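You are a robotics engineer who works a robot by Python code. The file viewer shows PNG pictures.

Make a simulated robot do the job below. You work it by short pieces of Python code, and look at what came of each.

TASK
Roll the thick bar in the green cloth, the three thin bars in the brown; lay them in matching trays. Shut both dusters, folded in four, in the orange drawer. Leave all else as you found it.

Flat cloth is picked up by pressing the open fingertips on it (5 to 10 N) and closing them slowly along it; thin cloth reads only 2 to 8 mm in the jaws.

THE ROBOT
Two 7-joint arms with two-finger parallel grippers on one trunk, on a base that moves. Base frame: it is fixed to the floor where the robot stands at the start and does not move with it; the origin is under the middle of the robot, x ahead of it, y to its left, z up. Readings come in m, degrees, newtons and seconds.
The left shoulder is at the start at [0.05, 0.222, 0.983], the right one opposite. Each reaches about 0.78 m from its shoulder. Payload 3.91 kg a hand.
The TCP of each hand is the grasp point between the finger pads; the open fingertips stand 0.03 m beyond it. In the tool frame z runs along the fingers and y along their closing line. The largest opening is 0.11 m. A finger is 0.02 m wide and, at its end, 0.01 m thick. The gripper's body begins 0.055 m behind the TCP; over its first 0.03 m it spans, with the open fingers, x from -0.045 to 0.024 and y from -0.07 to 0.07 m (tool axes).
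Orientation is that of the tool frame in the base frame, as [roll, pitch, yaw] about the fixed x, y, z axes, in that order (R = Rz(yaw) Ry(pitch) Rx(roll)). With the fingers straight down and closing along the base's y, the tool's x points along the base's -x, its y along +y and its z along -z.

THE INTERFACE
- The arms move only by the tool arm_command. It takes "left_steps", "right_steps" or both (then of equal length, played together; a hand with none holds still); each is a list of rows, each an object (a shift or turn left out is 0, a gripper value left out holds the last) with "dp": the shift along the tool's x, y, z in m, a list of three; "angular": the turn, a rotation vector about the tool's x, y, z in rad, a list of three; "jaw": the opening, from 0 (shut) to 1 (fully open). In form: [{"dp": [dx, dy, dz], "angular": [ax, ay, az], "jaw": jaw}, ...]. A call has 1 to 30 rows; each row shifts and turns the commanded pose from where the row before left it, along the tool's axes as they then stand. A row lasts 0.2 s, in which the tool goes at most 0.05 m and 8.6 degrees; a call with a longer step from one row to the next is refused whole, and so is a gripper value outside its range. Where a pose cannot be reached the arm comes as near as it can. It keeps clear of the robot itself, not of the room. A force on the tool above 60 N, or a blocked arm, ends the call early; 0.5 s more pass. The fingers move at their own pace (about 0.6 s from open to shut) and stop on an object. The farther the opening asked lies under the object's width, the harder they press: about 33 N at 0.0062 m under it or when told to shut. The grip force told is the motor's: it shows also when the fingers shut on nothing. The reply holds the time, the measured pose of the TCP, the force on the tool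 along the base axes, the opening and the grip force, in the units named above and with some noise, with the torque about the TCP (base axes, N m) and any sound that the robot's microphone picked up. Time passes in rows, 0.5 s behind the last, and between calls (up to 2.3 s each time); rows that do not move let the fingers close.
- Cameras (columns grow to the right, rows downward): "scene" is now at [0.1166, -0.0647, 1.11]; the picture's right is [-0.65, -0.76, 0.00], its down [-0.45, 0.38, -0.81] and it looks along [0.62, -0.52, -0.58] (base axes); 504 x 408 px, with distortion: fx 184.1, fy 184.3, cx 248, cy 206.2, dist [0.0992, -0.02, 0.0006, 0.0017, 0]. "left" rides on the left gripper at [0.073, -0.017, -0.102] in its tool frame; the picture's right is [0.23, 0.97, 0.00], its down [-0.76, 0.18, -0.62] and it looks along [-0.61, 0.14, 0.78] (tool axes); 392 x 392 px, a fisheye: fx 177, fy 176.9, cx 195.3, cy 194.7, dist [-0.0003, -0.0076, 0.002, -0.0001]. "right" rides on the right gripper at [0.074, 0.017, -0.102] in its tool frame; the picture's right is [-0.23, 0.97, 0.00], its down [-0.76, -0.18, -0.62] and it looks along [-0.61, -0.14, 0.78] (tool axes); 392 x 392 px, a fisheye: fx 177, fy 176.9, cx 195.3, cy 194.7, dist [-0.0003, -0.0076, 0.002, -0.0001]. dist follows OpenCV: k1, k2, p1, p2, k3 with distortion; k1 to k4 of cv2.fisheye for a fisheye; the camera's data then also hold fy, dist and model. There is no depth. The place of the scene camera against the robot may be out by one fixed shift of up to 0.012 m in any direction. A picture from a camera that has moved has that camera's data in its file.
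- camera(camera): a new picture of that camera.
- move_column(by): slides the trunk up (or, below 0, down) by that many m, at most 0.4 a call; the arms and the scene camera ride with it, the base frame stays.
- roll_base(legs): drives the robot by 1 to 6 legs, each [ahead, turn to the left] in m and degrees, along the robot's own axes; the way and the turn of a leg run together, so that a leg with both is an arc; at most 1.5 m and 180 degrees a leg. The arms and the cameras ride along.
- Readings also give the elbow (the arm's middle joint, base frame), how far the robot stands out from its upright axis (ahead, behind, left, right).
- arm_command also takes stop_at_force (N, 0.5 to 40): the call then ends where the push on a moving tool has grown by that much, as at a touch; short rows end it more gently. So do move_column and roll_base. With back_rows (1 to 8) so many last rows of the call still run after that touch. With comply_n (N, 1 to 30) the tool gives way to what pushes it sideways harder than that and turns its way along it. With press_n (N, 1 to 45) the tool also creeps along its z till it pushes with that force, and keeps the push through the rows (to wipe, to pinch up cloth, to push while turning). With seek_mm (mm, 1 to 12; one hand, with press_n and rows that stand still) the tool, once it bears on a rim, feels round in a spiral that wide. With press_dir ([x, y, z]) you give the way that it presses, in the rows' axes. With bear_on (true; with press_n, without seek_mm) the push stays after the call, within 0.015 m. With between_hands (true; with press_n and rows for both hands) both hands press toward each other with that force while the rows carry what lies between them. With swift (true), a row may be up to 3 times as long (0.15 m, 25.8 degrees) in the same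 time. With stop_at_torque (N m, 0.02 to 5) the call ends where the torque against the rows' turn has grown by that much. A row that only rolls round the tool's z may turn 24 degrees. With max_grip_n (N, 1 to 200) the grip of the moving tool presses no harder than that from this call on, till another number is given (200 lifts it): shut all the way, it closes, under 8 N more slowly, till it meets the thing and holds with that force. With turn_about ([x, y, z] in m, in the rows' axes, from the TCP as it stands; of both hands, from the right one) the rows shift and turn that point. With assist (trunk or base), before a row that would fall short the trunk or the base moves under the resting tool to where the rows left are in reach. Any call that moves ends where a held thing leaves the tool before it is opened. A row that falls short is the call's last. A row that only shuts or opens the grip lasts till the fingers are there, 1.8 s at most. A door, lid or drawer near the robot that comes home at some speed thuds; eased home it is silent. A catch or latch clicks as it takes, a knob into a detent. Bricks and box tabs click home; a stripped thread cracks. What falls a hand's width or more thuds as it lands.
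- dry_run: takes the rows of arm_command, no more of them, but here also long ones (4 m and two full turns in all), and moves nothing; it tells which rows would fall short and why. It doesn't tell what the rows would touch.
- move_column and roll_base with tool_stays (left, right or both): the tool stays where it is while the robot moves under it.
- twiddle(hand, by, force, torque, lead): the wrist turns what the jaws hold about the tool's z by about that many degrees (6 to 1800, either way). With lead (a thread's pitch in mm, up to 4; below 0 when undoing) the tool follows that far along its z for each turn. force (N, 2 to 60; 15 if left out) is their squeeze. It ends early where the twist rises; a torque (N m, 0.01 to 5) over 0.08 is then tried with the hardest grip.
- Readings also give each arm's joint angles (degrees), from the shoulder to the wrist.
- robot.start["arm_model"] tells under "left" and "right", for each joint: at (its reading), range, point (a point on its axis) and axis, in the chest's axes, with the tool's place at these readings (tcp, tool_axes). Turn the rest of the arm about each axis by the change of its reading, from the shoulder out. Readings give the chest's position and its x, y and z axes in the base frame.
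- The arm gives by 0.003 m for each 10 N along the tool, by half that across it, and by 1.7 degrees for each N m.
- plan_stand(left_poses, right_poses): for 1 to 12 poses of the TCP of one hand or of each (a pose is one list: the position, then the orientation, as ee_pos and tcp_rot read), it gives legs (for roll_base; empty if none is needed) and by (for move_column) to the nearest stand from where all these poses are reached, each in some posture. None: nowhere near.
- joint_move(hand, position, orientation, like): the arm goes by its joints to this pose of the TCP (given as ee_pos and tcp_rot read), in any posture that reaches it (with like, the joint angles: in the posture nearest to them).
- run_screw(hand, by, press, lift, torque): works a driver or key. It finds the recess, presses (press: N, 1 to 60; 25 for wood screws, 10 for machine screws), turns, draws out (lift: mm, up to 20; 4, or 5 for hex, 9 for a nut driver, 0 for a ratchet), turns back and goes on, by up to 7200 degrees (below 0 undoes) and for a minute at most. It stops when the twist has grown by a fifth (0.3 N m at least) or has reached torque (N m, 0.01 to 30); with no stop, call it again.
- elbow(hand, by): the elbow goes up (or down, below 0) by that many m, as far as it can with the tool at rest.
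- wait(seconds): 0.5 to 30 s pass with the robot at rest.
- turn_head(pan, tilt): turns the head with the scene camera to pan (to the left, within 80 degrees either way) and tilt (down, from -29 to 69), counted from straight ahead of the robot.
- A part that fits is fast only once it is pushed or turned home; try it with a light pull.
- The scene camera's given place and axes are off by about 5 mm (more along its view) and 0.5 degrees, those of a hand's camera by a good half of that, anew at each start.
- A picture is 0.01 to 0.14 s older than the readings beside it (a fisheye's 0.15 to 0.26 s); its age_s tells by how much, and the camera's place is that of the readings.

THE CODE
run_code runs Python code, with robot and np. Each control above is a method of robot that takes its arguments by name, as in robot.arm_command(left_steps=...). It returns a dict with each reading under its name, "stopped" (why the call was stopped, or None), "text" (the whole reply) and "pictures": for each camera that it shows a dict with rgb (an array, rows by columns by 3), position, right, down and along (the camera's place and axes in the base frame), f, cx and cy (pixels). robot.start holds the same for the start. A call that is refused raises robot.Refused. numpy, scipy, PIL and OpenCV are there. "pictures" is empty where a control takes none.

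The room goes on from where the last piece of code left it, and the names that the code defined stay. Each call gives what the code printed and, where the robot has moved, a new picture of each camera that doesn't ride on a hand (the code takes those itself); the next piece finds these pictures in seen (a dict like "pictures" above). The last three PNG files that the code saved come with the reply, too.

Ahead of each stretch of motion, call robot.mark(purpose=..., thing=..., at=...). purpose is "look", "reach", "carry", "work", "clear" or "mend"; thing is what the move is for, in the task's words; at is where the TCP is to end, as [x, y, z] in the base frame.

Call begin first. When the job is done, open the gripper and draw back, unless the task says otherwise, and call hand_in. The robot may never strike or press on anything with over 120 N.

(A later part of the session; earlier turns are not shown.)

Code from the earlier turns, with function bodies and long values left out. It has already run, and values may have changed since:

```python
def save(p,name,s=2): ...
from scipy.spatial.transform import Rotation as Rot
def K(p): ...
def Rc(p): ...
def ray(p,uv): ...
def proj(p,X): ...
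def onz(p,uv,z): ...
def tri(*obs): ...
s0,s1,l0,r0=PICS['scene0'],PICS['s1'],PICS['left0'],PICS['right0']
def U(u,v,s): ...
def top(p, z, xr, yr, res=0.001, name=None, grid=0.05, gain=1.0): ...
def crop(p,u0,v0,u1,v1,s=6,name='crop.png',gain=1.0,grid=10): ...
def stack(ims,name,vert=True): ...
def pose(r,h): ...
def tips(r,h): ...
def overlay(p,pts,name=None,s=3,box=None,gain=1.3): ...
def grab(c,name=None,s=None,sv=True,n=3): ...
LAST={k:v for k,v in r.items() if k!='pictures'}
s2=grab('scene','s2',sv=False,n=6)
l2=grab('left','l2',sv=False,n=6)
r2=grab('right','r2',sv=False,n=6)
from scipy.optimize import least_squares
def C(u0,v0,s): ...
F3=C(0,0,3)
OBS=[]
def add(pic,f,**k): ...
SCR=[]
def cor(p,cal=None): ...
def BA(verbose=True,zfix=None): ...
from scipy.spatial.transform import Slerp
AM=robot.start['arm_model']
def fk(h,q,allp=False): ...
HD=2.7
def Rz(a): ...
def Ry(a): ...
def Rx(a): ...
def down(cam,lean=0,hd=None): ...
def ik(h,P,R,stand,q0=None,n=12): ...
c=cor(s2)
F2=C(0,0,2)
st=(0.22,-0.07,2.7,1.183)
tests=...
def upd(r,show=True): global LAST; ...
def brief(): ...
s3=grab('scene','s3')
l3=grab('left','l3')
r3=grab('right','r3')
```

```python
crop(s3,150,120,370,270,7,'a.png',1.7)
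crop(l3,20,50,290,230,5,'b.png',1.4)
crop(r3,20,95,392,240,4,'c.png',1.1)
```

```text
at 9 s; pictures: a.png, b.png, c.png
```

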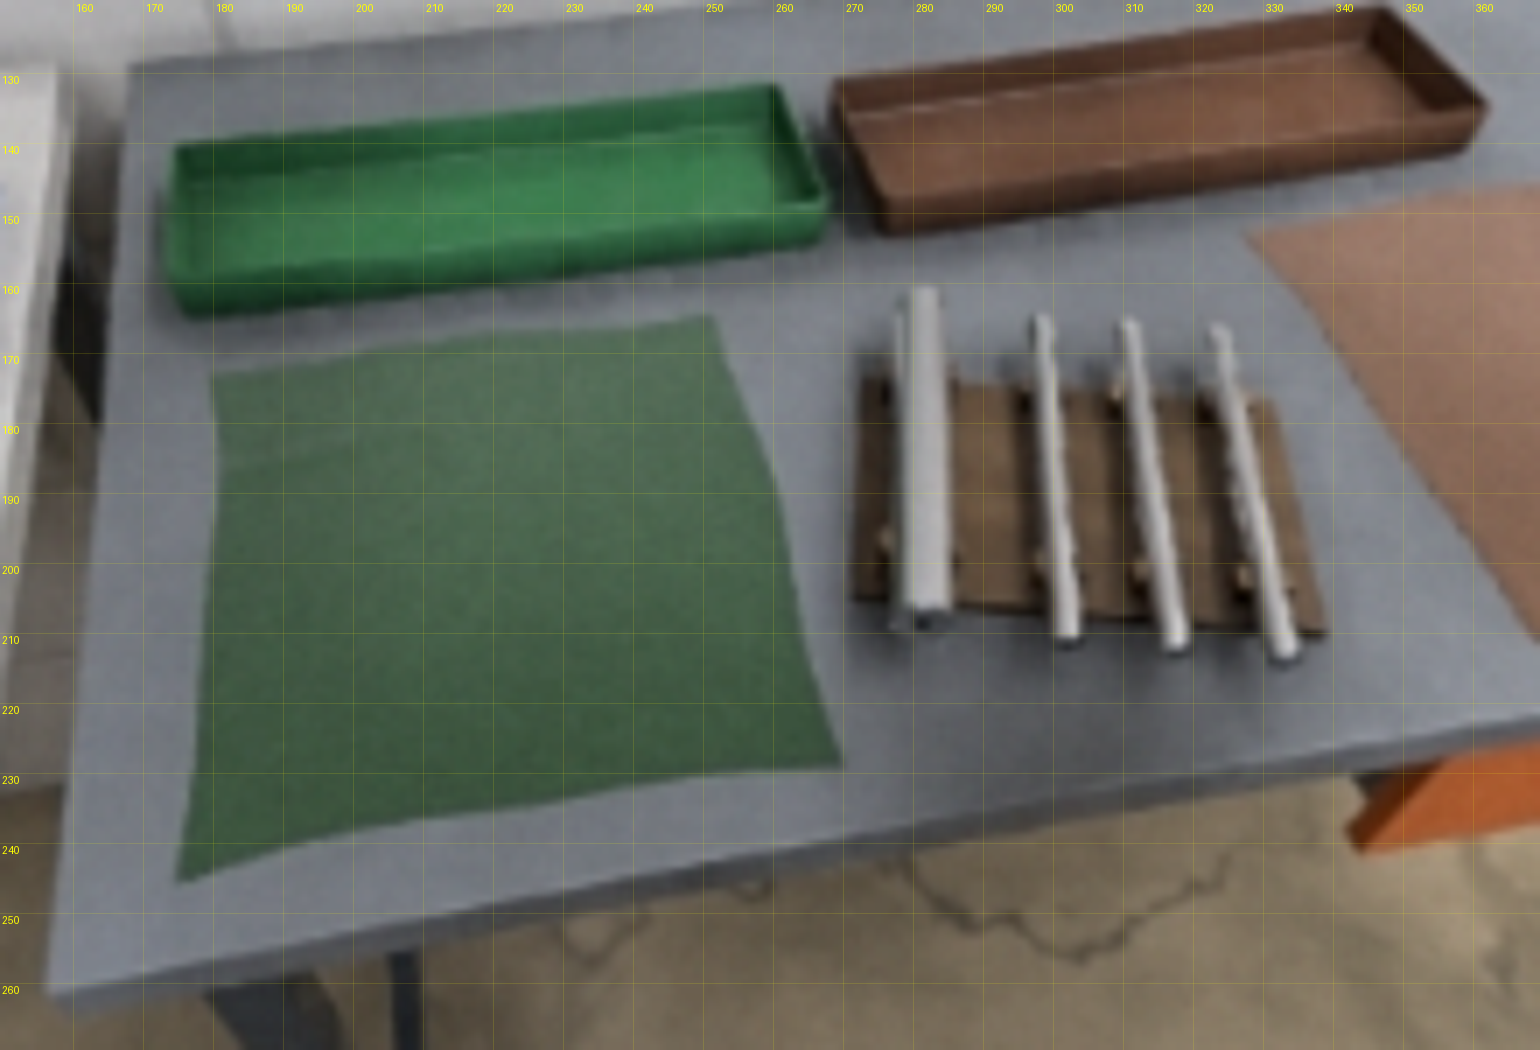

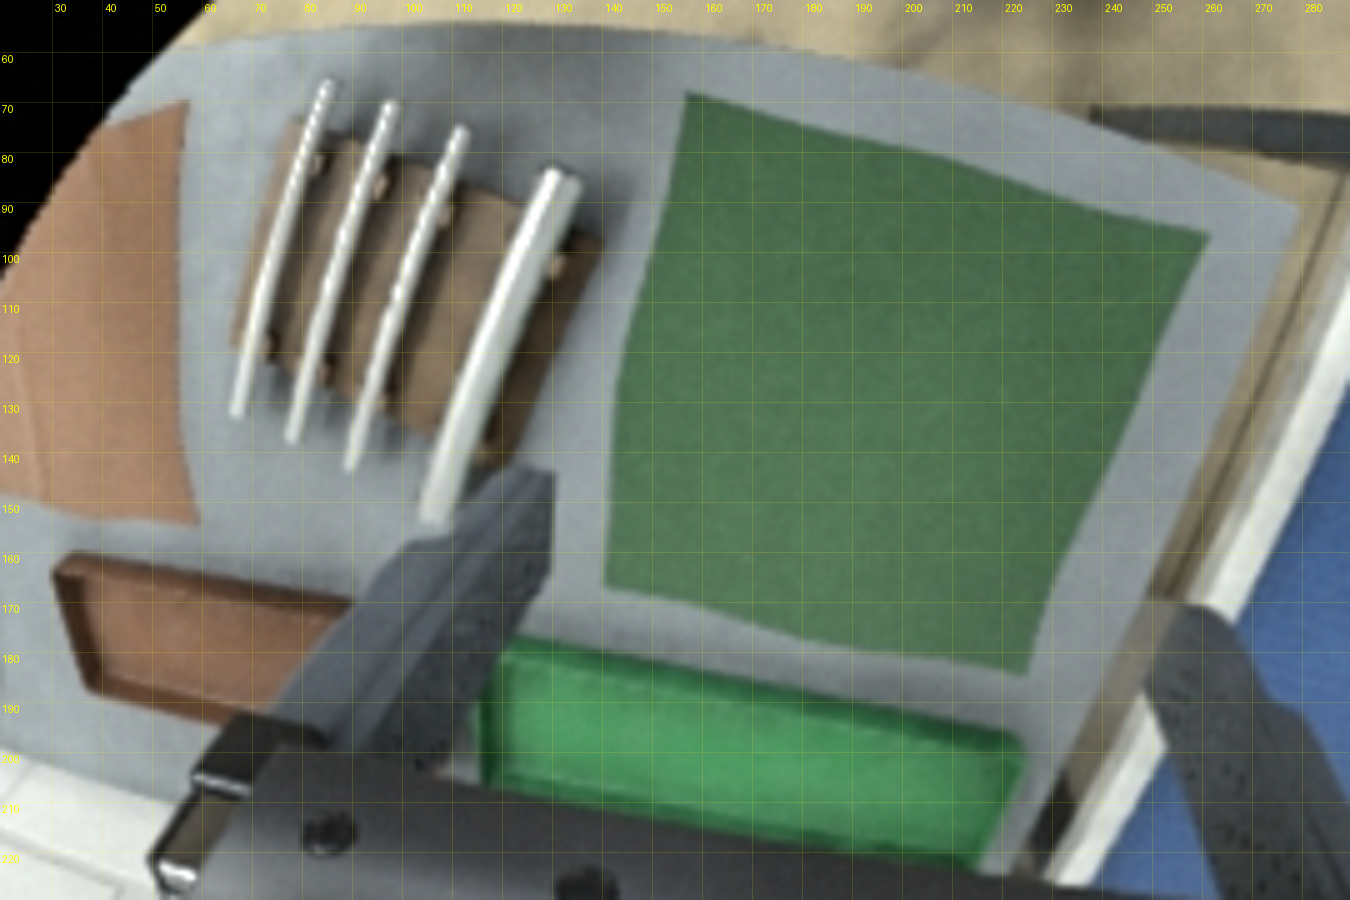

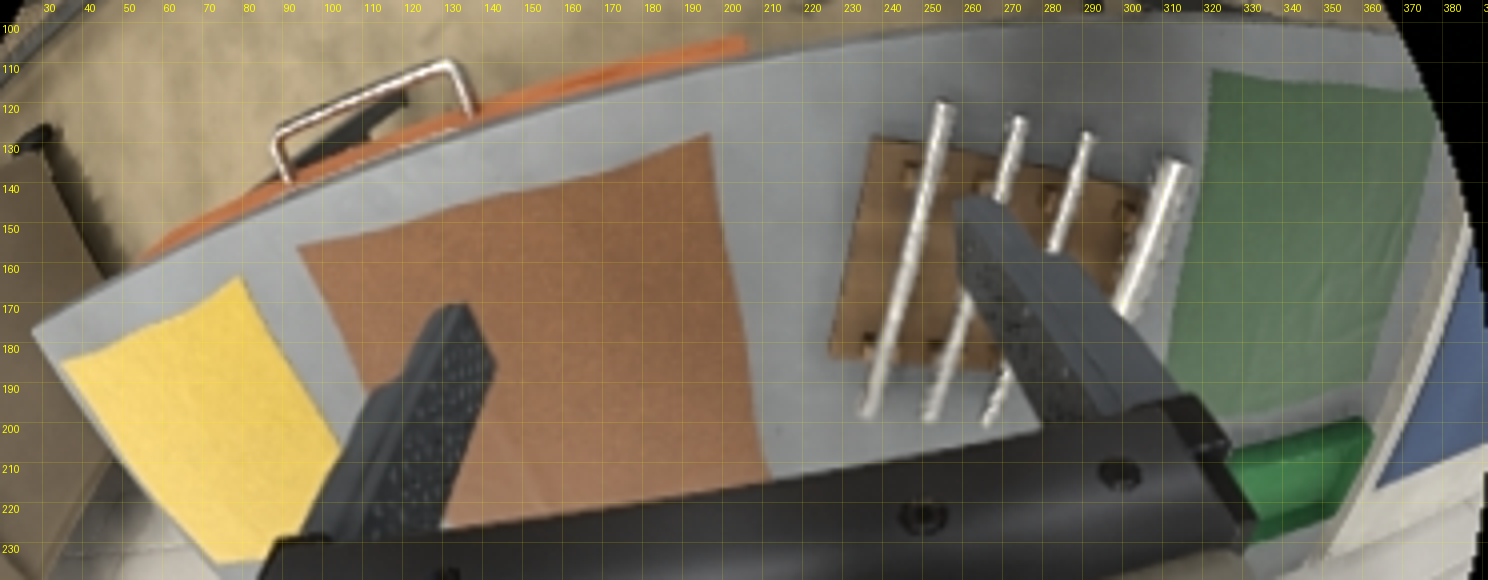

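```python
S3=C(150,120,7);L3=C(20,50,5);R3=C(20,95,4)
add('s3',S3,gNR=(845,768),gNL=(174,885),gFL=(209,372),gFR=(713,314),tNL=(46,992),bFL=(1241,232),hole=(923,620),dBL=(1362,852),thin3=(1285,658),thin2=(1175,652),thin1=(1067,642),far0=(921,297),far1=(1042,319),far2=(1129,323),far3=(1219,328),
    TgNL=(168,275),TgFL=(175,146),TgFR=(779,84),TgNR=(830,203),TbFL=(832,80),TbFR=(1386,8),TbNR=(1489,108),TbNL=(881,198))
add('s3',F3,bNL=(1112,634),bNR=(1364,595),bFR=(1185,434),yFL=(1221,432),yNL=(1417,582),hL=(1243,713),hR=(1381,691))
add('l3',L3,gNR=(686,90),gNL=(1212,234),gFL=(1029,676),gFR=(603,586),tNL=(1301,207),bNL=(190,98),bFL=(200,526),hole=(562,172),thin3=(329,80),thin2=(391,100),thin1=(461,125),far0=(434,526),far1=(351,470),far2=(291,443),far3=(236,417),TbNR=(53,572),TbFR=(86,692),TgNL=(1026,752))
add('r3',R3,gNR=(1211,69),bNL=(709,132),bNR=(296,247),yNL=(241,275),yNR=(61,362),tNR=(32,331),hole=(1177,160),thin3=(946,101),thin2=(1021,116),thin1=(1090,132),far3=(866,418),far2=(928,423),far1=(986,428),hL=(449,65),hR=(275,137),dBL=(745,35),yFL=(0,0))
OBS[:]=[o for o in OBS if not(o[0]=='r3' and o[1]=='yFL')]
OBS[:]=[o for o in OBS if not(o[1] in('TgFL','TgFR','TgNR','TbFL','TbNL'))]
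for i,xy in enumerate([(727,84),(674,87),(538,91),(481,92)]): SCR.append(('s3','left',i,np.array(F3(*xy))))
ZT,XP=BA()
zr=XP['TbNR'][2]
print(np.round(onz(cor(s3),[S3(168,275),S3(175,146),S3(779,84),S3(830,203),S3(881,198),S3(832,80),S3(1386,8),S3(1489,108)],zr),3))
```

```text
cost 54.85484879358171 zt 0.8170734860550397 screws [ 0.0221  0.0253  0.046  -0.0631]
shift [-3.5 -1.4 -6.2] []
scene [ 0.3  6.1 -1.8] [-0.71 -0.06  0.01]
left [2.3 0.3 1. ] [-0.25  0.05 -0.06]
right [-0.2  1.6 -3.9] [-0.3  -0.24 -0.02]
TbFR [ 1.0174 -0.5548  0.8387]
TbNR [ 0.8987 -0.5539  0.8429]
TgNL [0.8507 0.1651 0.8592]
bFL [ 0.8486 -0.4033  0.8179]
bFR [ 0.8507 -0.6651  0.8181]
bNL [ 0.5663 -0.409   0.8182]
bNR [ 0.5757 -0.669   0.818 ]
dBL [ 0.5409 -0.3794  0.6813]
far0 [ 0.8007 -0.2046  0.8411]
far1 [ 0.7756 -0.26    0.8413]
far2 [ 0.764  -0.301   0.8421]
far3 [ 0.7523 -0.3418  0.8426]
gFL [0.8241 0.1589 0.8181]
gFR [ 0.8317 -0.1039  0.8182]
gNL [0.5402 0.153  0.8181]
gNR [ 0.5494 -0.1097  0.8183]
hL [ 0.5101 -0.5711  0.7203]
hR [ 0.5166 -0.7243  0.7195]
hole [ 0.5955 -0.1512  0.847 ]
tNL [0.5052 0.1927 0.8167]
tNR [ 0.5619 -1.005   0.8171]
thin1 [ 0.579  -0.2086  0.8428]
thin2 [ 0.5684 -0.2496  0.8422]
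thin3 [ 0.5584 -0.2901  0.8424]
yFL [ 0.8458 -0.7117  0.8181]
yFR [ 0.8653 -0.9741  0.8181]
yNL [ 0.5823 -0.7258  0.8181]
yNR [ 0.5993 -0.9873  0.8181]
[(('r2', 'tNL'), array([2.2, 0.4])), (('s0', 'bNL'), array([-1.8,  1.2])), (('s0', 'bFL'), array([-2.8, -1.4])), (('s0', 'bFR'), array([ 2.4, -0.8])), (('s0', 'thin3'), array([2. , 0.8])), (('l0', 'thin3'), array([0.1, 2. ])), (('s3', 'bNL'), array([-2.4,  0.6]))]
[[ 0.873  0.174  0.843]
 [ 0.987  0.178  0.843]
 [ 1.    -0.17   0.843]
 [ 0.883 -0.176  0.843]
 [ 0.882 -0.204  0.843]
 [ 0.999 -0.202  0.843]
 [ 1.009 -0.548  0.843]
 [ 0.899 -0.554  0.843]]
at 9 s; pictures: none, as the robot has not moved
```

```python
CMD={}
def sync(h):
    P,R=pose(LAST,h); CMD[h]=[P,R,CMD[h][2] if h in CMD else LAST[h+'_opening']]
sync('left');sync('right')
def W(P=None,R=None,o=None,v=0.2,w=38,t=0):
    return dict(P=None if P is None else np.array(P,float),R=R,o=o,v=v,w=w,t=t)
def keyframes(h,wps,start=None):
    P,R,o=start or CMD[h]; Ps=[P];Rs=[R];Os=[o];D=[]
    for k in wps:
        P1=P if k['P'] is None else k['P']; R1=R if k['R'] is None else k['R']; o1=o if k['o'] is None else k['o']
        D.append(max(np.linalg.norm(P1-P)/k['v'],np.degrees(Rot.from_matrix(R.T@R1).magnitude())/k['w'],k['t'],1e-3))
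        P,R,o=P1,R1,o1; Ps.append(P);Rs.append(R);Os.append(o)
    return Ps,Rs,Os,np.array(D)
def sample(Ps,Rs,Os,D,sm,n=None):
    T=np.r_[0,np.cumsum(D)]; tot=T[-1]+sm
    n=n or max(1,int(np.ceil(tot/0.2-1e-6))); sl=Slerp(T,Rot.from_matrix(Rs)); Ps=np.array(Ps); out=[]
    for i in range(1,n+1):
        t=tot*i/n; ts=np.clip(np.linspace(t-sm,t,9),0,T[-1])
        P=np.array([np.interp(ts,T,Ps[:,k]).mean() for k in range(3)])
        out.append((P,sl(ts).mean().as_matrix(),float(np.interp(ts,T,Os).mean())))
    return out
def torows(start,poses):
    P,R,o=start; rows=[]
    for i,(P1,R1,o1) in enumerate(poses):
        row={'dp':(R.T@(P1-P)).tolist(),'angular':Rot.from_matrix(R.T@R1).as_rotvec().tolist()}
        last=abs(o1-poses[-1][2])<1e-6
        if abs(o1-o)>1e-6 and (last or (abs(o1-o)>=0.0035 and abs(o1-poses[-1][2])>=0.0035)):
            row['jaw']=float(np.clip(o1/0.11,0,1)); o=o1
        rows.append(row); P,R=P1,R1
    return rows
def plan(left=None,right=None,sm=0.4):
    K_={h:keyframes(h,w) for h,w in(('left',left),('right',right)) if w}
    if len(K_)==2:
        a,b=K_['left'],K_['right']
        if len(a[3])==len(b[3]):
            D=np.maximum(a[3],b[3]); K_={h:(k[0],k[1],k[2],D) for h,k in K_.items()}
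        else:
            tt=max(a[3].sum(),b[3].sum()); K_={h:(k[0],k[1],k[2],k[3]*tt/k[3].sum()) for h,k in K_.items()}
    return {h:sample(*k,sm) for h,k in K_.items()}
def play(PL,show=True,**kw):
    n=len(next(iter(PL.values()))); rows={h:torows(CMD[h],p) for h,p in PL.items()}
    nc=int(np.ceil(n/30)); cuts=np.linspace(0,n,nc+1).astype(int)
    for a,b in zip(cuts[:-1],cuts[1:]):
        r=robot.arm_command(**{h+'_steps':rw[a:b] for h,rw in rows.items()},**kw); upd(r,False)
        for h,p in PL.items():
            CMD[h]=list(p[b-1])
            if r['stopped'] or kw.get('press_n') or kw.get('comply_n') or np.linalg.norm(pose(LAST,h)[0]-CMD[h][0])>0.008:
                if not(r['stopped'] or kw): print('OFF TARGET',h,np.round(pose(LAST,h)[0]-CMD[h][0],4))
                sync(h)
        if r['stopped']: break
    if show: brief()
    return r
def go(left=None,right=None,sm=0.4,show=True,**kw): return play(plan(left,right,sm),show,**kw)
def dry(left=None,right=None):
    a={}
    for h,w in(('left',left),('right',right)):
        if w:
            Ps,Rs,Os,D=keyframes(h,w); a[h+'_steps']=[{k:v for k,v in q.items() if k!='jaw'} for q in torows(CMD[h],list(zip(Ps,Rs,Os))[1:])]
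    print(robot.dry_run(**a)['text'])
def V(*a): return np.array(a,float)
def hv(a): return V(np.cos(np.radians(a)),np.sin(np.radians(a)),0)
UP=V(0,0,1)
bar0=V(0.698,-0.178,0.845); Rb=down(180,hd=-14.6)
Rp=down(270,hd=1.5)
dry(right=[W(bar0+UP*0.09,Rb),W(bar0+UP*0.02),W(bar0+UP*0.08),W([0.66,-0.08,0.93],down(225,hd=-6)),W([0.618,0.023,0.9],Rp),W([0.618,0.023,0.855]),W([0.57,-0.055,0.9]),W([0.57,-0.055,0.85]),W([0.65,-0.055,0.88]),W([0.62,0.0,0.92],down(315,30)),W([0.62,0.023,0.86],down(360,68)),W([0.80,0.023,0.86],down(360,68))])
robot.mark(purpose="reach",thing="the thick bar",at=(bar0+UP*0.021).tolist())
go(right=[W(bar0+UP*0.085,Rb,0.052)])
r4=grab('right','r4')
overlay(cor(r4),[XP['hole'],XP['far0'],bar0,XP['thin1'],XP['far1']],'a.png',3,gain=1.0)
```

```text
right hand would fall short: row 4, 5, 6, 7, 8, 9, 10, 11, 12 (row 4: the arm would meet the other arm; short by 0.004 m and 2.0 degrees; another posture of the arm reaches the last pose; with assist the robot looks for a place from which the rows are in reach)
OFF TARGET right [-0.0121 -0.0147  0.0093]
t 11.6 stopped: None base [0.1766, 0.0046, 3.1] chest 1.1824
  left [0.617, 0.001, 1.1566] [180.0, 0.1, -176.9] F [1.3, -1.1, -0.2] open 0.1099 grip 0.0 q [105, 6, -79, 76, -78, 106, -107] elb [0.505, 0.254, 1.264]
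  right [0.6859, -0.1927, 0.9393] [179.9, 0.0, 166.6] F [0.6, 0.8, 1.2] open 0.059 grip 0.1 q [-66, 147, 42, 89, 114, -59, 57] elb [0.492, -0.352, 1.272]
  >> right hand out of reach, approached as far as the arm can: row 9 (row 9: joint 1, 2 at its end (1 is at the shoulder); short by 0.011 m and 1.0 degrees)
  >> right joints allow a turn about the tool's z of: [110.0, -230.0]
at 12 s; pictures: scene, r4.png, a.png
```

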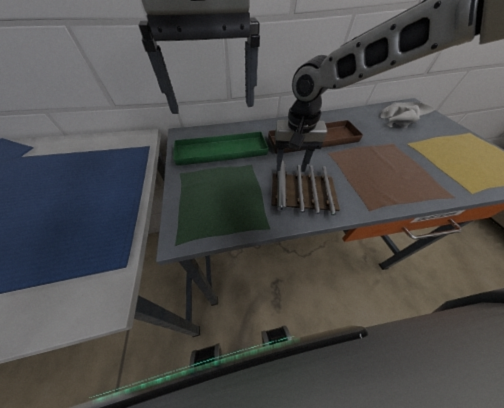

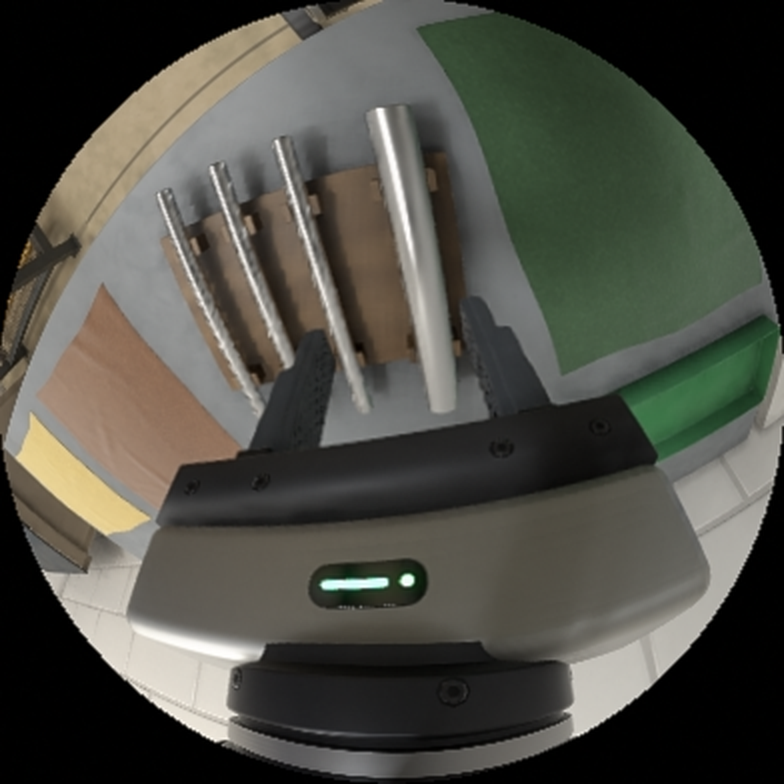

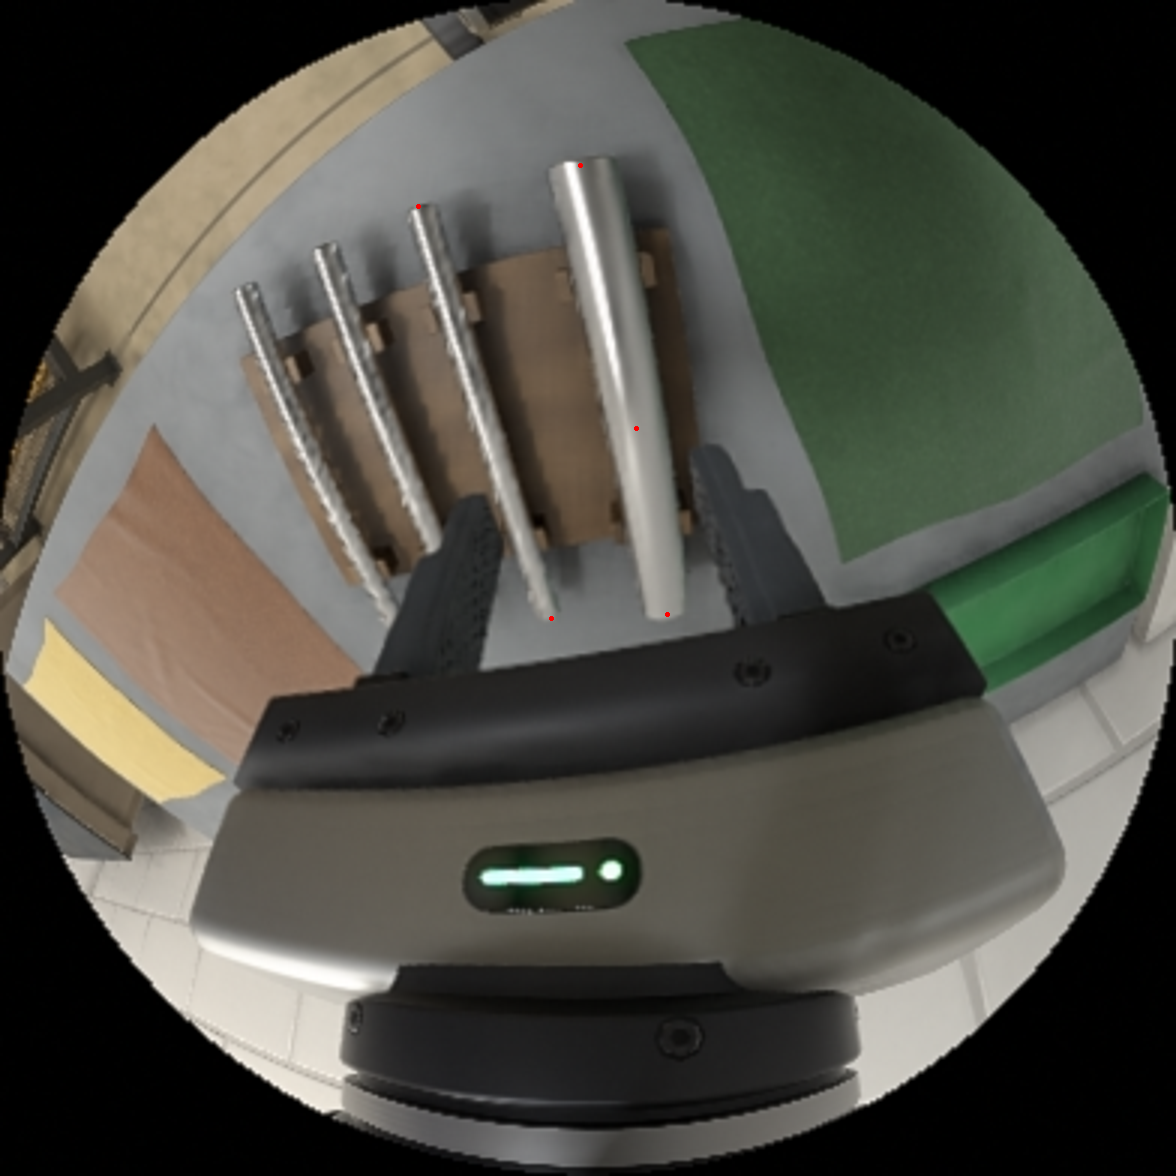

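```python
def stand(): return (*LAST['robot x, y, heading'],LAST['chest position'][2])
def w_fk(h,q):
    cp=np.array(LAST['chest position']); Rw=np.array(LAST['chest axes']).T
    P,R,pts=fk(h,q,True); return Rw@P+cp,Rw@R,[Rw@x+cp for x in pts]
def stand(): 
    cp=LAST['chest position']; return (cp[0],cp[1],LAST['robot x, y, heading'][2],cp[2])
print(LAST['chest position'],LAST['chest axes'],w_fk('right',LAST['right_joint angles'])[0])
sol=ik('right',bar0+UP*0.11,Rb,stand(),[74,31,-93,89,77,-79,79],4); print(sol)
q0=np.array(LAST['right_joint angles']); q1=sol[0][0]
for a in np.linspace(0,1,9):
    P,R,pts=w_fk('right',q0+(q1-q0)*a); print(np.round(P,3),np.round(R[:,2],2),np.round(pts[3],2))
sol=ik('left',[0.57,0.10,0.93],down(90,hd=1.5),stand(),[50,30,-70,100,60,-90,-20],5); print(sol)
q0=np.array(LAST['left_joint angles']); q1=sol[0][0]
for a in np.linspace(0,1,9):
    P,R,pts=w_fk('left',q0+(q1-q0)*a); print(np.round(P,3),np.round(R[:,2],2),np.round(pts[3],2))
```

```text
[0.1809, 0.0049, 1.1824] [[0.9985, 0.0542, 0.0002], [-0.0542, 0.9985, 0.0001], [-0.0002, -0.0001, 1.0]] [ 0.6861 -0.1929  0.9392]
[(array([ 89.,  40., -95.,  85.,  90., -84.,  63.]), array([ 0.49, -0.38,  1.18]))]
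[ 0.686 -0.193  0.939] [ 0. -0. -1.] [ 0.49 -0.35  1.27]
[ 0.694 -0.365  1.011] [ 0.11 -0.15 -0.98] [ 0.42 -0.41  1.31]
[ 0.643 -0.488  1.036] [ 0.12 -0.16 -0.98] [ 0.34 -0.46  1.31]
[ 0.586 -0.539  1.   ] [ 0.1  -0.06 -0.99] [ 0.29 -0.5   1.26]
[ 0.567 -0.515  0.936] [ 0.08  0.12 -0.99] [ 0.27 -0.51  1.19]
[ 0.59  -0.437  0.886] [ 0.03  0.29 -0.96] [ 0.3  -0.5   1.13]
[ 0.631 -0.333  0.877] [-0.05  0.34 -0.94] [ 0.37 -0.47  1.1 ]
[ 0.669 -0.239  0.905] [-0.08  0.25 -0.97] [ 0.44 -0.43  1.12]
[ 0.699 -0.175  0.958] [ 0.    0.01 -1.  ] [ 0.49 -0.38  1.18]
[(array([ 72.,  29., -81., 107.,  75., -95., -15.]), array([0.47, 0.37, 1.1 ])), (array([  71.,   29.,  -80.,  107., -106.,   95.,  165.]), array([0.47, 0.37, 1.1 ])), (array([  88.,   29., -100.,  107.,  -95.,   80.,  167.]), array([0.48, 0.37, 1.17]))]
[0.617 0.001 1.157] [ 0. -0. -1.] [0.5  0.25 1.26]
[ 0.58  -0.078  1.156] [-0.22 -0.49 -0.84] [0.51 0.27 1.24]
[ 0.564 -0.131  1.202] [-0.31 -0.84 -0.45] [0.51 0.28 1.22]
[ 0.595 -0.147  1.252] [-0.14 -0.99 -0.03] [0.51 0.3  1.2 ]
[ 0.662 -0.129  1.259] [ 0.24 -0.96  0.17] [0.5  0.31 1.18]
[ 0.725 -0.086  1.201] [ 0.6  -0.8   0.01] [0.5  0.33 1.16]
[ 0.736 -0.03   1.094] [ 0.72 -0.57 -0.4 ] [0.49 0.34 1.14]
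[0.677 0.033 0.987] [ 0.48 -0.3  -0.83] [0.48 0.36 1.12]
[0.571 0.102 0.93 ] [-0.    0.01 -1.  ] [0.47 0.37 1.1 ]
at 12 s; pictures: none, as the robot has not moved
```

```python
def jpath(h,q1,n=11):
    q0=np.array(LAST[h+'_joint angles'])
    for a in np.linspace(0,1,n):
        P,R,pts=w_fk(h,q0+(np.array(q1)-q0)*a); print(np.round(P,3),np.round(R[:,2],2),np.round(pts[3],2))
tg=bar0+V(-0.01,-0.01,0.18)
sol=ik('right',tg,Rb,stand(),[89,40,-95,85,90,-84,63],3); print(sol)
jpath('right',sol[0][0])
```

```text
[(array([100.,  43., -99.,  89.,  97., -89.,  63.]), array([ 0.48, -0.39,  1.22]))]
[ 0.686 -0.193  0.939] [ 0. -0. -1.] [ 0.49 -0.35  1.27]
[ 0.698 -0.332  1.005] [ 0.1  -0.13 -0.99] [ 0.43 -0.4   1.31]
[ 0.664 -0.441  1.045] [ 0.12 -0.17 -0.98] [ 0.37 -0.45  1.32]
[ 0.615 -0.508  1.043] [ 0.12 -0.11 -0.99] [ 0.31 -0.48  1.3 ]
[ 0.579 -0.527  1.008] [ 0.11  0.02 -0.99] [ 0.28 -0.5   1.26]
[ 0.571 -0.5    0.962] [ 0.09  0.17 -0.98] [ 0.27 -0.51  1.2 ]
[ 0.589 -0.44   0.93 ] [ 0.05  0.31 -0.95] [ 0.29 -0.51  1.16]
[ 0.619 -0.363  0.922] [-0.01  0.38 -0.92] [ 0.34 -0.49  1.13]
[ 0.647 -0.287  0.939] [-0.07  0.35 -0.93] [ 0.4  -0.47  1.13]
[ 0.669 -0.227  0.974] [-0.08  0.21 -0.97] [ 0.45 -0.43  1.16]
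[ 0.686 -0.191  1.022] [-0.01 -0.02 -1.  ] [ 0.48 -0.39  1.22]
at 12 s; pictures: none, as the robot has not moved
```

```python
def eul(R): return Rot.from_matrix(R).as_euler('xyz',degrees=True).tolist()
robot.mark(purpose="mend",thing="the right arm's posture, for the thick bar",at=tg.tolist())
upd(robot.joint_move(hand='right',position=tg.tolist(),orientation=eul(Rb),like=sol[0][0].tolist()))
sync('right')
Lwait=V(0.585,0.22,0.99)
dry(left=[W(Lwait,down(270,hd=1.5))],right=[W(bar0+UP*0.021,Rb)])
```

```text
t 17.3 stopped: None base [0.1766, 0.0046, 3.1] chest 1.1834
  left [0.6172, 0.0012, 1.1565] [180.0, 0.1, -176.9] F [0.4, 0.5, 0.2] open 0.1099 grip 0.0 q [105, 6, -79, 76, -78, 106, -107] elb [0.505, 0.254, 1.264]
  right [0.688, -0.1881, 1.0254] [-179.9, 0.1, 165.3] F [2.5, 0.6, 0.5] open 0.059 grip 0.1 q [97, 43, -95, 89, 95, -90, 63] elb [0.482, -0.39, 1.211]
every row is in reach
at 17 s; pictures: scene
```

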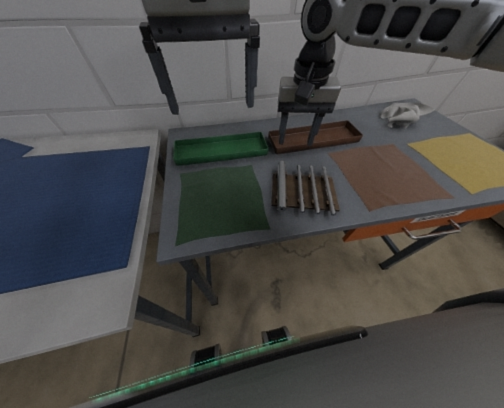

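```python
print(onz(cor(r4),[F3(552,175),F3(618,168),F3(645,612),F3(683,608),F3(409,212),F3(439,207)],0.845))
robot.mark(purpose="reach",thing="the thick bar",at=(bar0+UP*0.021).tolist())
go(left=[W(Lwait,down(270,hd=1.5),0.03)],right=[W(bar0+UP*0.08,Rb,0.05),W(bar0+UP*0.021,v=0.1)])
def jaw(left=None,right=None,n=1,show=True,**kw):
    a={}
    for h,o in(('left',left),('right',right)):
        if o is not None:
            o0=CMD[h][2]; a[h+'_steps']=[{'jaw':float(np.clip((o0+(o-o0)*(i+1)/n)/0.11,0,1))} for i in range(n)]; CMD[h][2]=o
    return upd(robot.arm_command(**a,**kw),show)
jaw(right=0)
r5=grab('right','r5')
```

```text
[[ 0.5942 -0.1615  0.845 ]
 [ 0.602  -0.14    0.845 ]
 [ 0.7902 -0.2136  0.845 ]
 [ 0.7965 -0.1952  0.845 ]
 [ 0.5792 -0.2119  0.845 ]
 [ 0.584  -0.2016  0.845 ]]
t 20.5 stopped: None base [0.1766, 0.0046, 3.1] chest 1.183
  left [0.5848, 0.2196, 0.9908] [179.9, 0.2, -88.4] F [2.0, 1.0, 1.0] open 0.03 grip 0.1 q [97, 49, -100, 111, -87, 85, -30] elb [0.417, 0.452, 1.207]
  right [0.6986, -0.178, 0.8657] [-180.0, 0.0, 165.4] F [1.6, 0.3, 0.1] open 0.0499 grip 0.0 q [81, 37, -100, 80, 85, -73, 62] elb [0.496, -0.366, 1.14]
  >> left joints allow a turn about the tool's z of: [140.0, -200.0]
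  >> right joints allow a turn about the tool's z of: [110.0, -230.0]
t 21.0 stopped: None base [0.1766, 0.0046, 3.1] chest 1.183
  left [0.5847, 0.2197, 0.9908] [179.9, 0.3, -88.6] F [1.1, -0.2, 1.0] open 0.03 grip 0.1 q [97, 49, -100, 111, -87, 85, -30] elb [0.417, 0.452, 1.207]
  right [0.6986, -0.178, 0.8658] [-179.9, 0.0, 165.4] F [0.4, -0.9, 1.1] open 0.0247 grip 33.6 q [81, 37, -100, 80, 85, -73, 62] elb [0.496, -0.366, 1.14]
  >> right joints allow a turn about the tool's z of: [110.0, -230.0]
at 21 s; pictures: scene, r5.png
```

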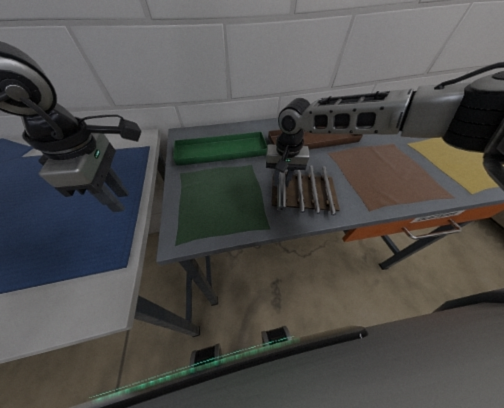

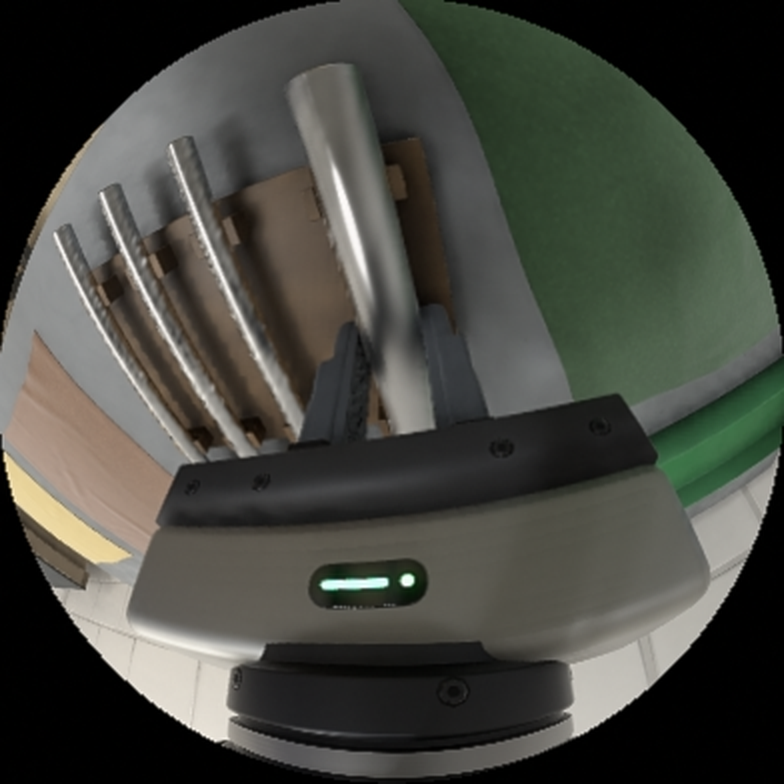

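```python
gp=V(0.622,0.023,0.8525)
path=[W(bar0+UP*0.075,v=0.12),W(gp+V(0,0,0.065),Rp),W(gp+UP*0.008,v=0.1)]
dry(right=path)
robot.mark(purpose="carry",thing="the thick bar",at=gp.tolist())
go(right=path)
r6=grab('right','r6'); l6=grab('left','l6')
```

```text
every row is in reach
t 26.1 stopped: None base [0.1766, 0.0046, 3.1] chest 1.1828
  left [0.5852, 0.2197, 0.9906] [179.9, 0.3, -88.6] F [3.1, -0.8, 1.8] open 0.03 grip 0.1 q [97, 49, -100, 111, -87, 85, -30] elb [0.417, 0.452, 1.207]
  right [0.6219, 0.0234, 0.8599] [179.6, 0.0, -88.6] F [-0.9, 2.0, -4.5] open 0.0247 grip 32.8 q [80, 12, -102, 82, 83, -75, -16] elb [0.535, -0.24, 1.129]
  >> right joints allow a turn about the tool's z of: [190.0, -150.0]
at 26 s; pictures: scene, r6.png, l6.png
```

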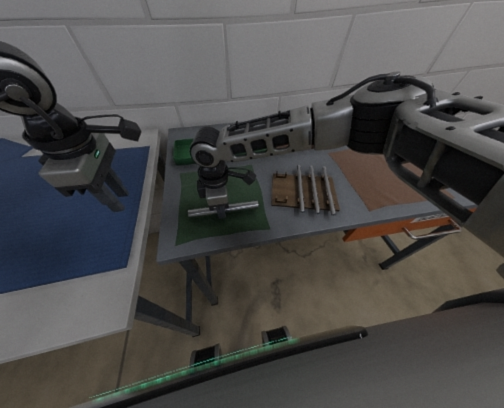

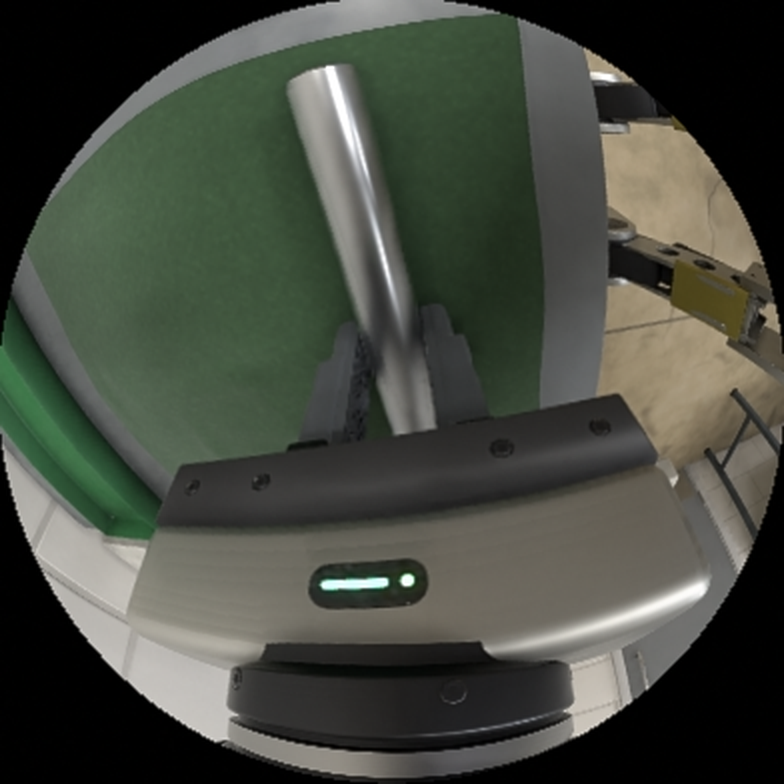

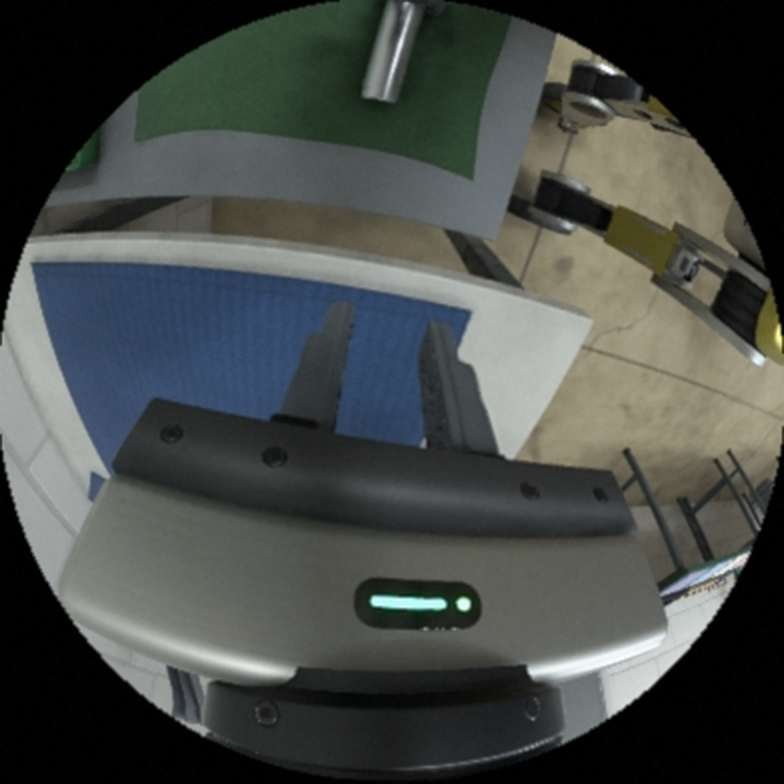

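```python
go(right=[W(gp-UP*0.004,v=0.012)],sm=0.05,stop_at_force=6)
top(cor(r6),ZT+0.001,(0.5,0.72),(-0.13,0.1),0.0004,'a.png',grid=0.01)
top(cor(l6),ZT+0.001,(0.5,0.72),(0.0,0.2),0.0004,'b.png',grid=0.01)
```

```text
t 28.1 stopped: stopped in row 6 (right hand): the force on the tool changed by as much as was asked; the commanded pose now lies on the row's line, as far along as the tool got base [0.1766, 0.0046, 3.1] chest 1.1828
  left [0.585, 0.2197, 0.9905] [179.8, 0.3, -88.6] F [3.4, -1.1, 1.5] open 0.03 grip 0.1 q [97, 49, -100, 111, -87, 85, -30] elb [0.417, 0.452, 1.207]
  right [0.6211, 0.0232, 0.8512] [179.9, 0.1, -88.6] F [-0.7, 0.1, -5.8] open 0.0247 grip 33.0 q [79, 12, -103, 82, 82, -74, -16] elb [0.534, -0.24, 1.124]
  >> right joints allow a turn about the tool's z of: [190.0, -150.0]
  >> stopped in row 6 (right hand): the force on the tool changed by as much as was asked; the commanded pose now lies on the row's line, as far along as the tool got
at 28 s; pictures: scene, a.png, b.png
```

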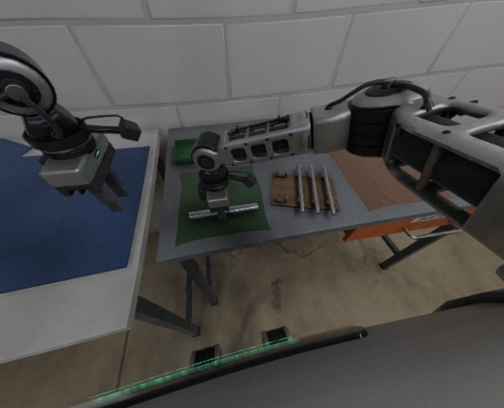

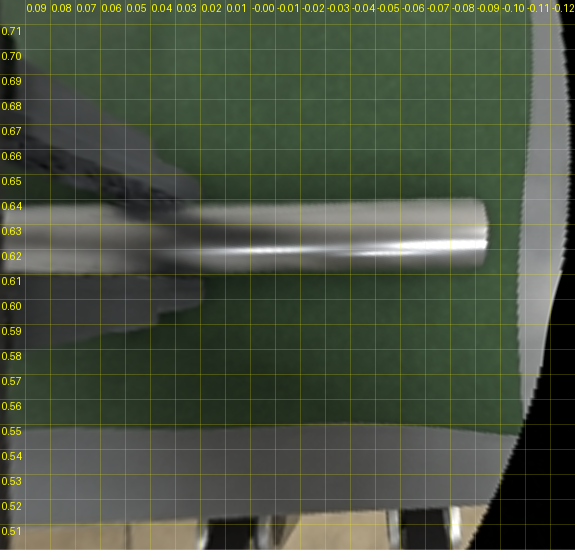

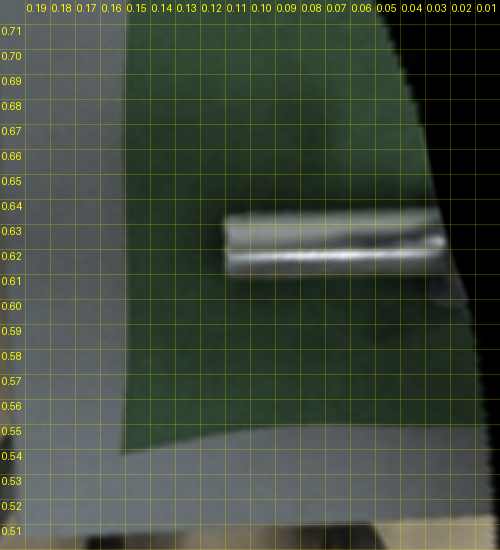

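```python
Rp=down(270,hd=1.0)
pl=V(0.573,0.103,ZT+0.03); pr=V(0.574,-0.058,ZT+0.03)
P0=CMD['right'][0]
pathR=[W(P0+UP*0.04,v=0.08),W(pr+UP*0.04,Rp,0.03,v=0.15),W(pr+UP*0.008,v=0.08)]
pathL=[W(Lwait+V(0,-0.01,-0.03)),W(pl+UP*0.04,Rp),W(pl+UP*0.008,v=0.08)]
dry(left=pathL,right=pathR)
robot.mark(purpose="clear",thing="the thick bar",at=(P0+UP*0.04).tolist())
jaw(right=0.035)
r7=grab('right','r7')
```

```text
every row is in reach
t 29.2 stopped: None base [0.1766, 0.0046, 3.1] chest 1.1829
  left [0.5847, 0.2197, 0.9907] [179.9, 0.3, -88.6] F [2.6, -0.1, 2.6] open 0.03 grip 0.1 q [97, 49, -100, 111, -87, 85, -30] elb [0.417, 0.452, 1.207]
  right [0.6213, 0.0233, 0.8512] [179.9, 0.1, -88.1] F [0.3, -0.4, 1.3] open 0.0348 grip 0.1 q [79, 12, -103, 82, 82, -74, -16] elb [0.534, -0.239, 1.124]
  >> right joints allow a turn about the tool's z of: [190.0, -150.0]
at 29 s; pictures: scene, r7.png
```

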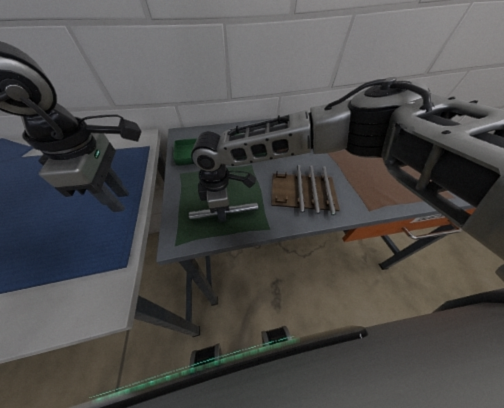

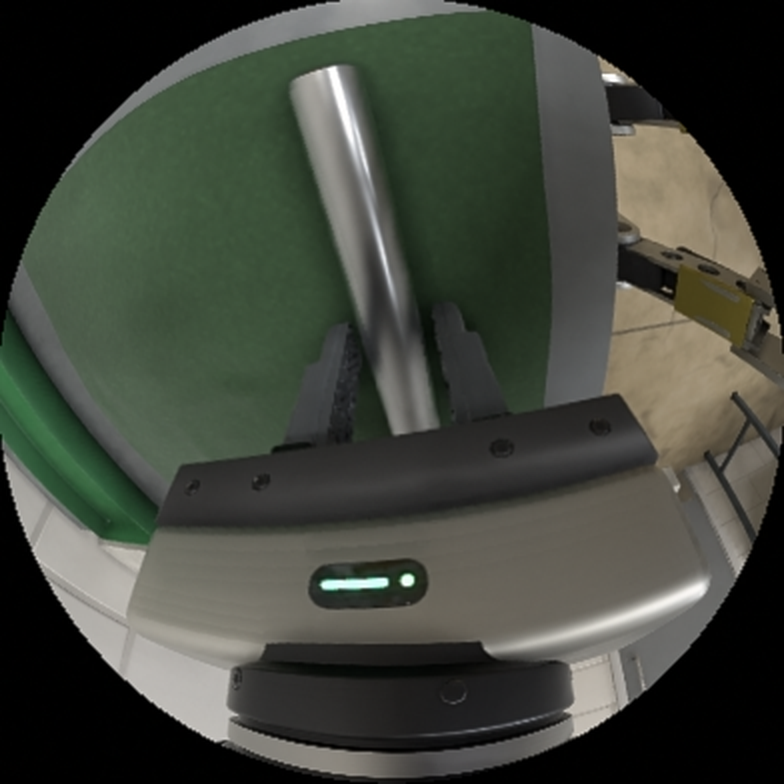

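```python
robot.mark(purpose="reach",thing="the green cloth's near edge",at=pr.tolist())
go(left=pathL,right=pathR)
r8=grab('right','r8'); l8=grab('left','l8')
```

```text
t 31.6 stopped: None base [0.1766, 0.0046, 3.1] chest 1.1821
  left [0.5724, 0.1031, 0.8547] [179.7, 0.4, -89.1] F [2.4, 0.2, 2.0] open 0.03 grip 0.0 q [81, 27, -106, 102, -102, 73, -14] elb [0.483, 0.361, 1.135]
  right [0.5743, -0.0586, 0.8539] [-179.8, 0.2, -88.6] F [-0.6, -0.7, -0.2] open 0.0298 grip 0.0 q [81, 29, -106, 104, 76, -73, -10] elb [0.515, -0.327, 1.133]
  >> left joints allow a turn about the tool's z of: [160.0, -190.0]
  >> right joints allow a turn about the tool's z of: [210.0, -160.0]
at 32 s; pictures: scene, r8.png, l8.png
```

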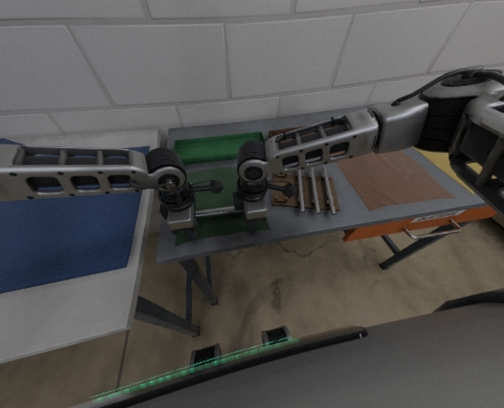

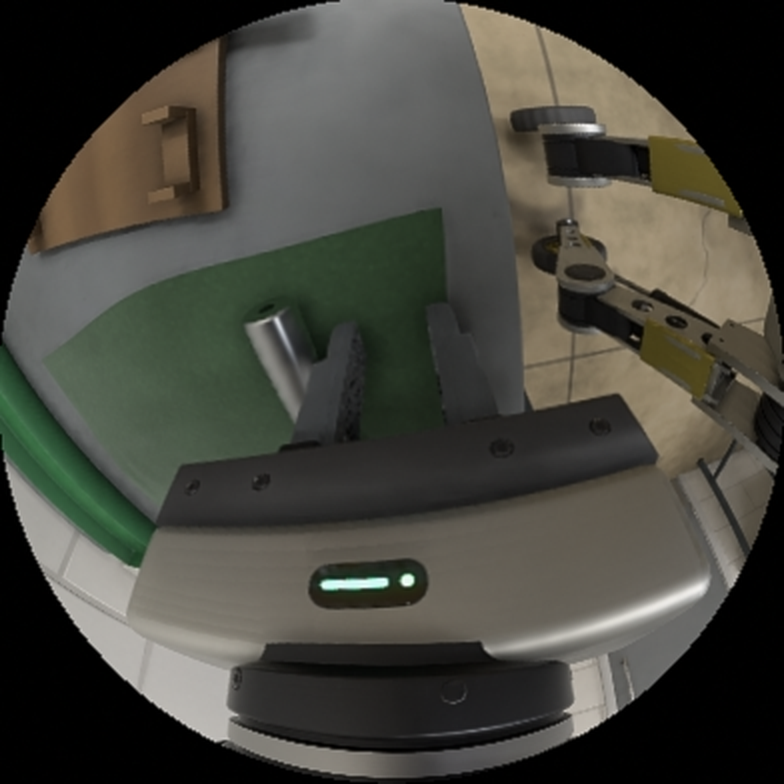

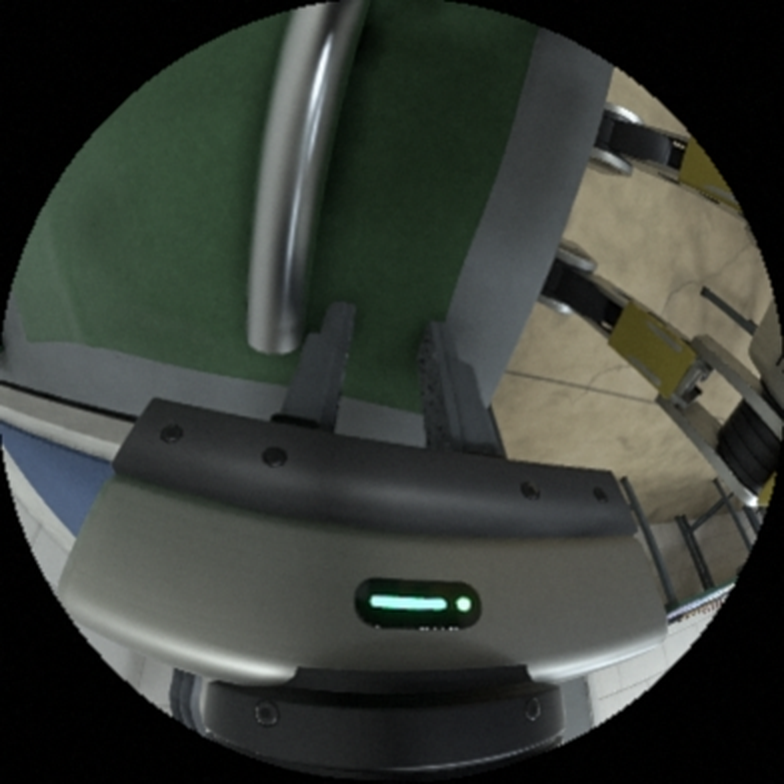

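```python
robot.mark(purpose="work",thing="the green cloth's near edge",at=(pr+V(0.015,0,0)).tolist())
still=[{} for _ in range(6)]
still=[{'dp':[0,0,0]} for _ in range(6)]
r=upd(robot.arm_command(left_steps=still,right_steps=still,press_n=7)); sync('left');sync('right')
```

```text
t 33.0 stopped: None base [0.1766, 0.0046, 3.1] chest 1.1822
  left [0.5719, 0.1029, 0.8511] [179.8, 0.4, -89.1] F [2.8, 1.3, 7.0] open 0.03 grip 0.1 q [81, 27, -106, 101, -102, 73, -14] elb [0.483, 0.36, 1.132]
  right [0.5744, -0.0586, 0.8512] [-179.9, 0.2, -88.6] F [-0.2, -0.5, 7.9] open 0.0298 grip 0.4 q [80, 29, -106, 104, 76, -72, -10] elb [0.515, -0.327, 1.131]
  >> left joints allow a turn about the tool's z of: [160.0, -190.0]
  >> right joints allow a turn about the tool's z of: [190.0, -160.0]
at 33 s; pictures: scene
```

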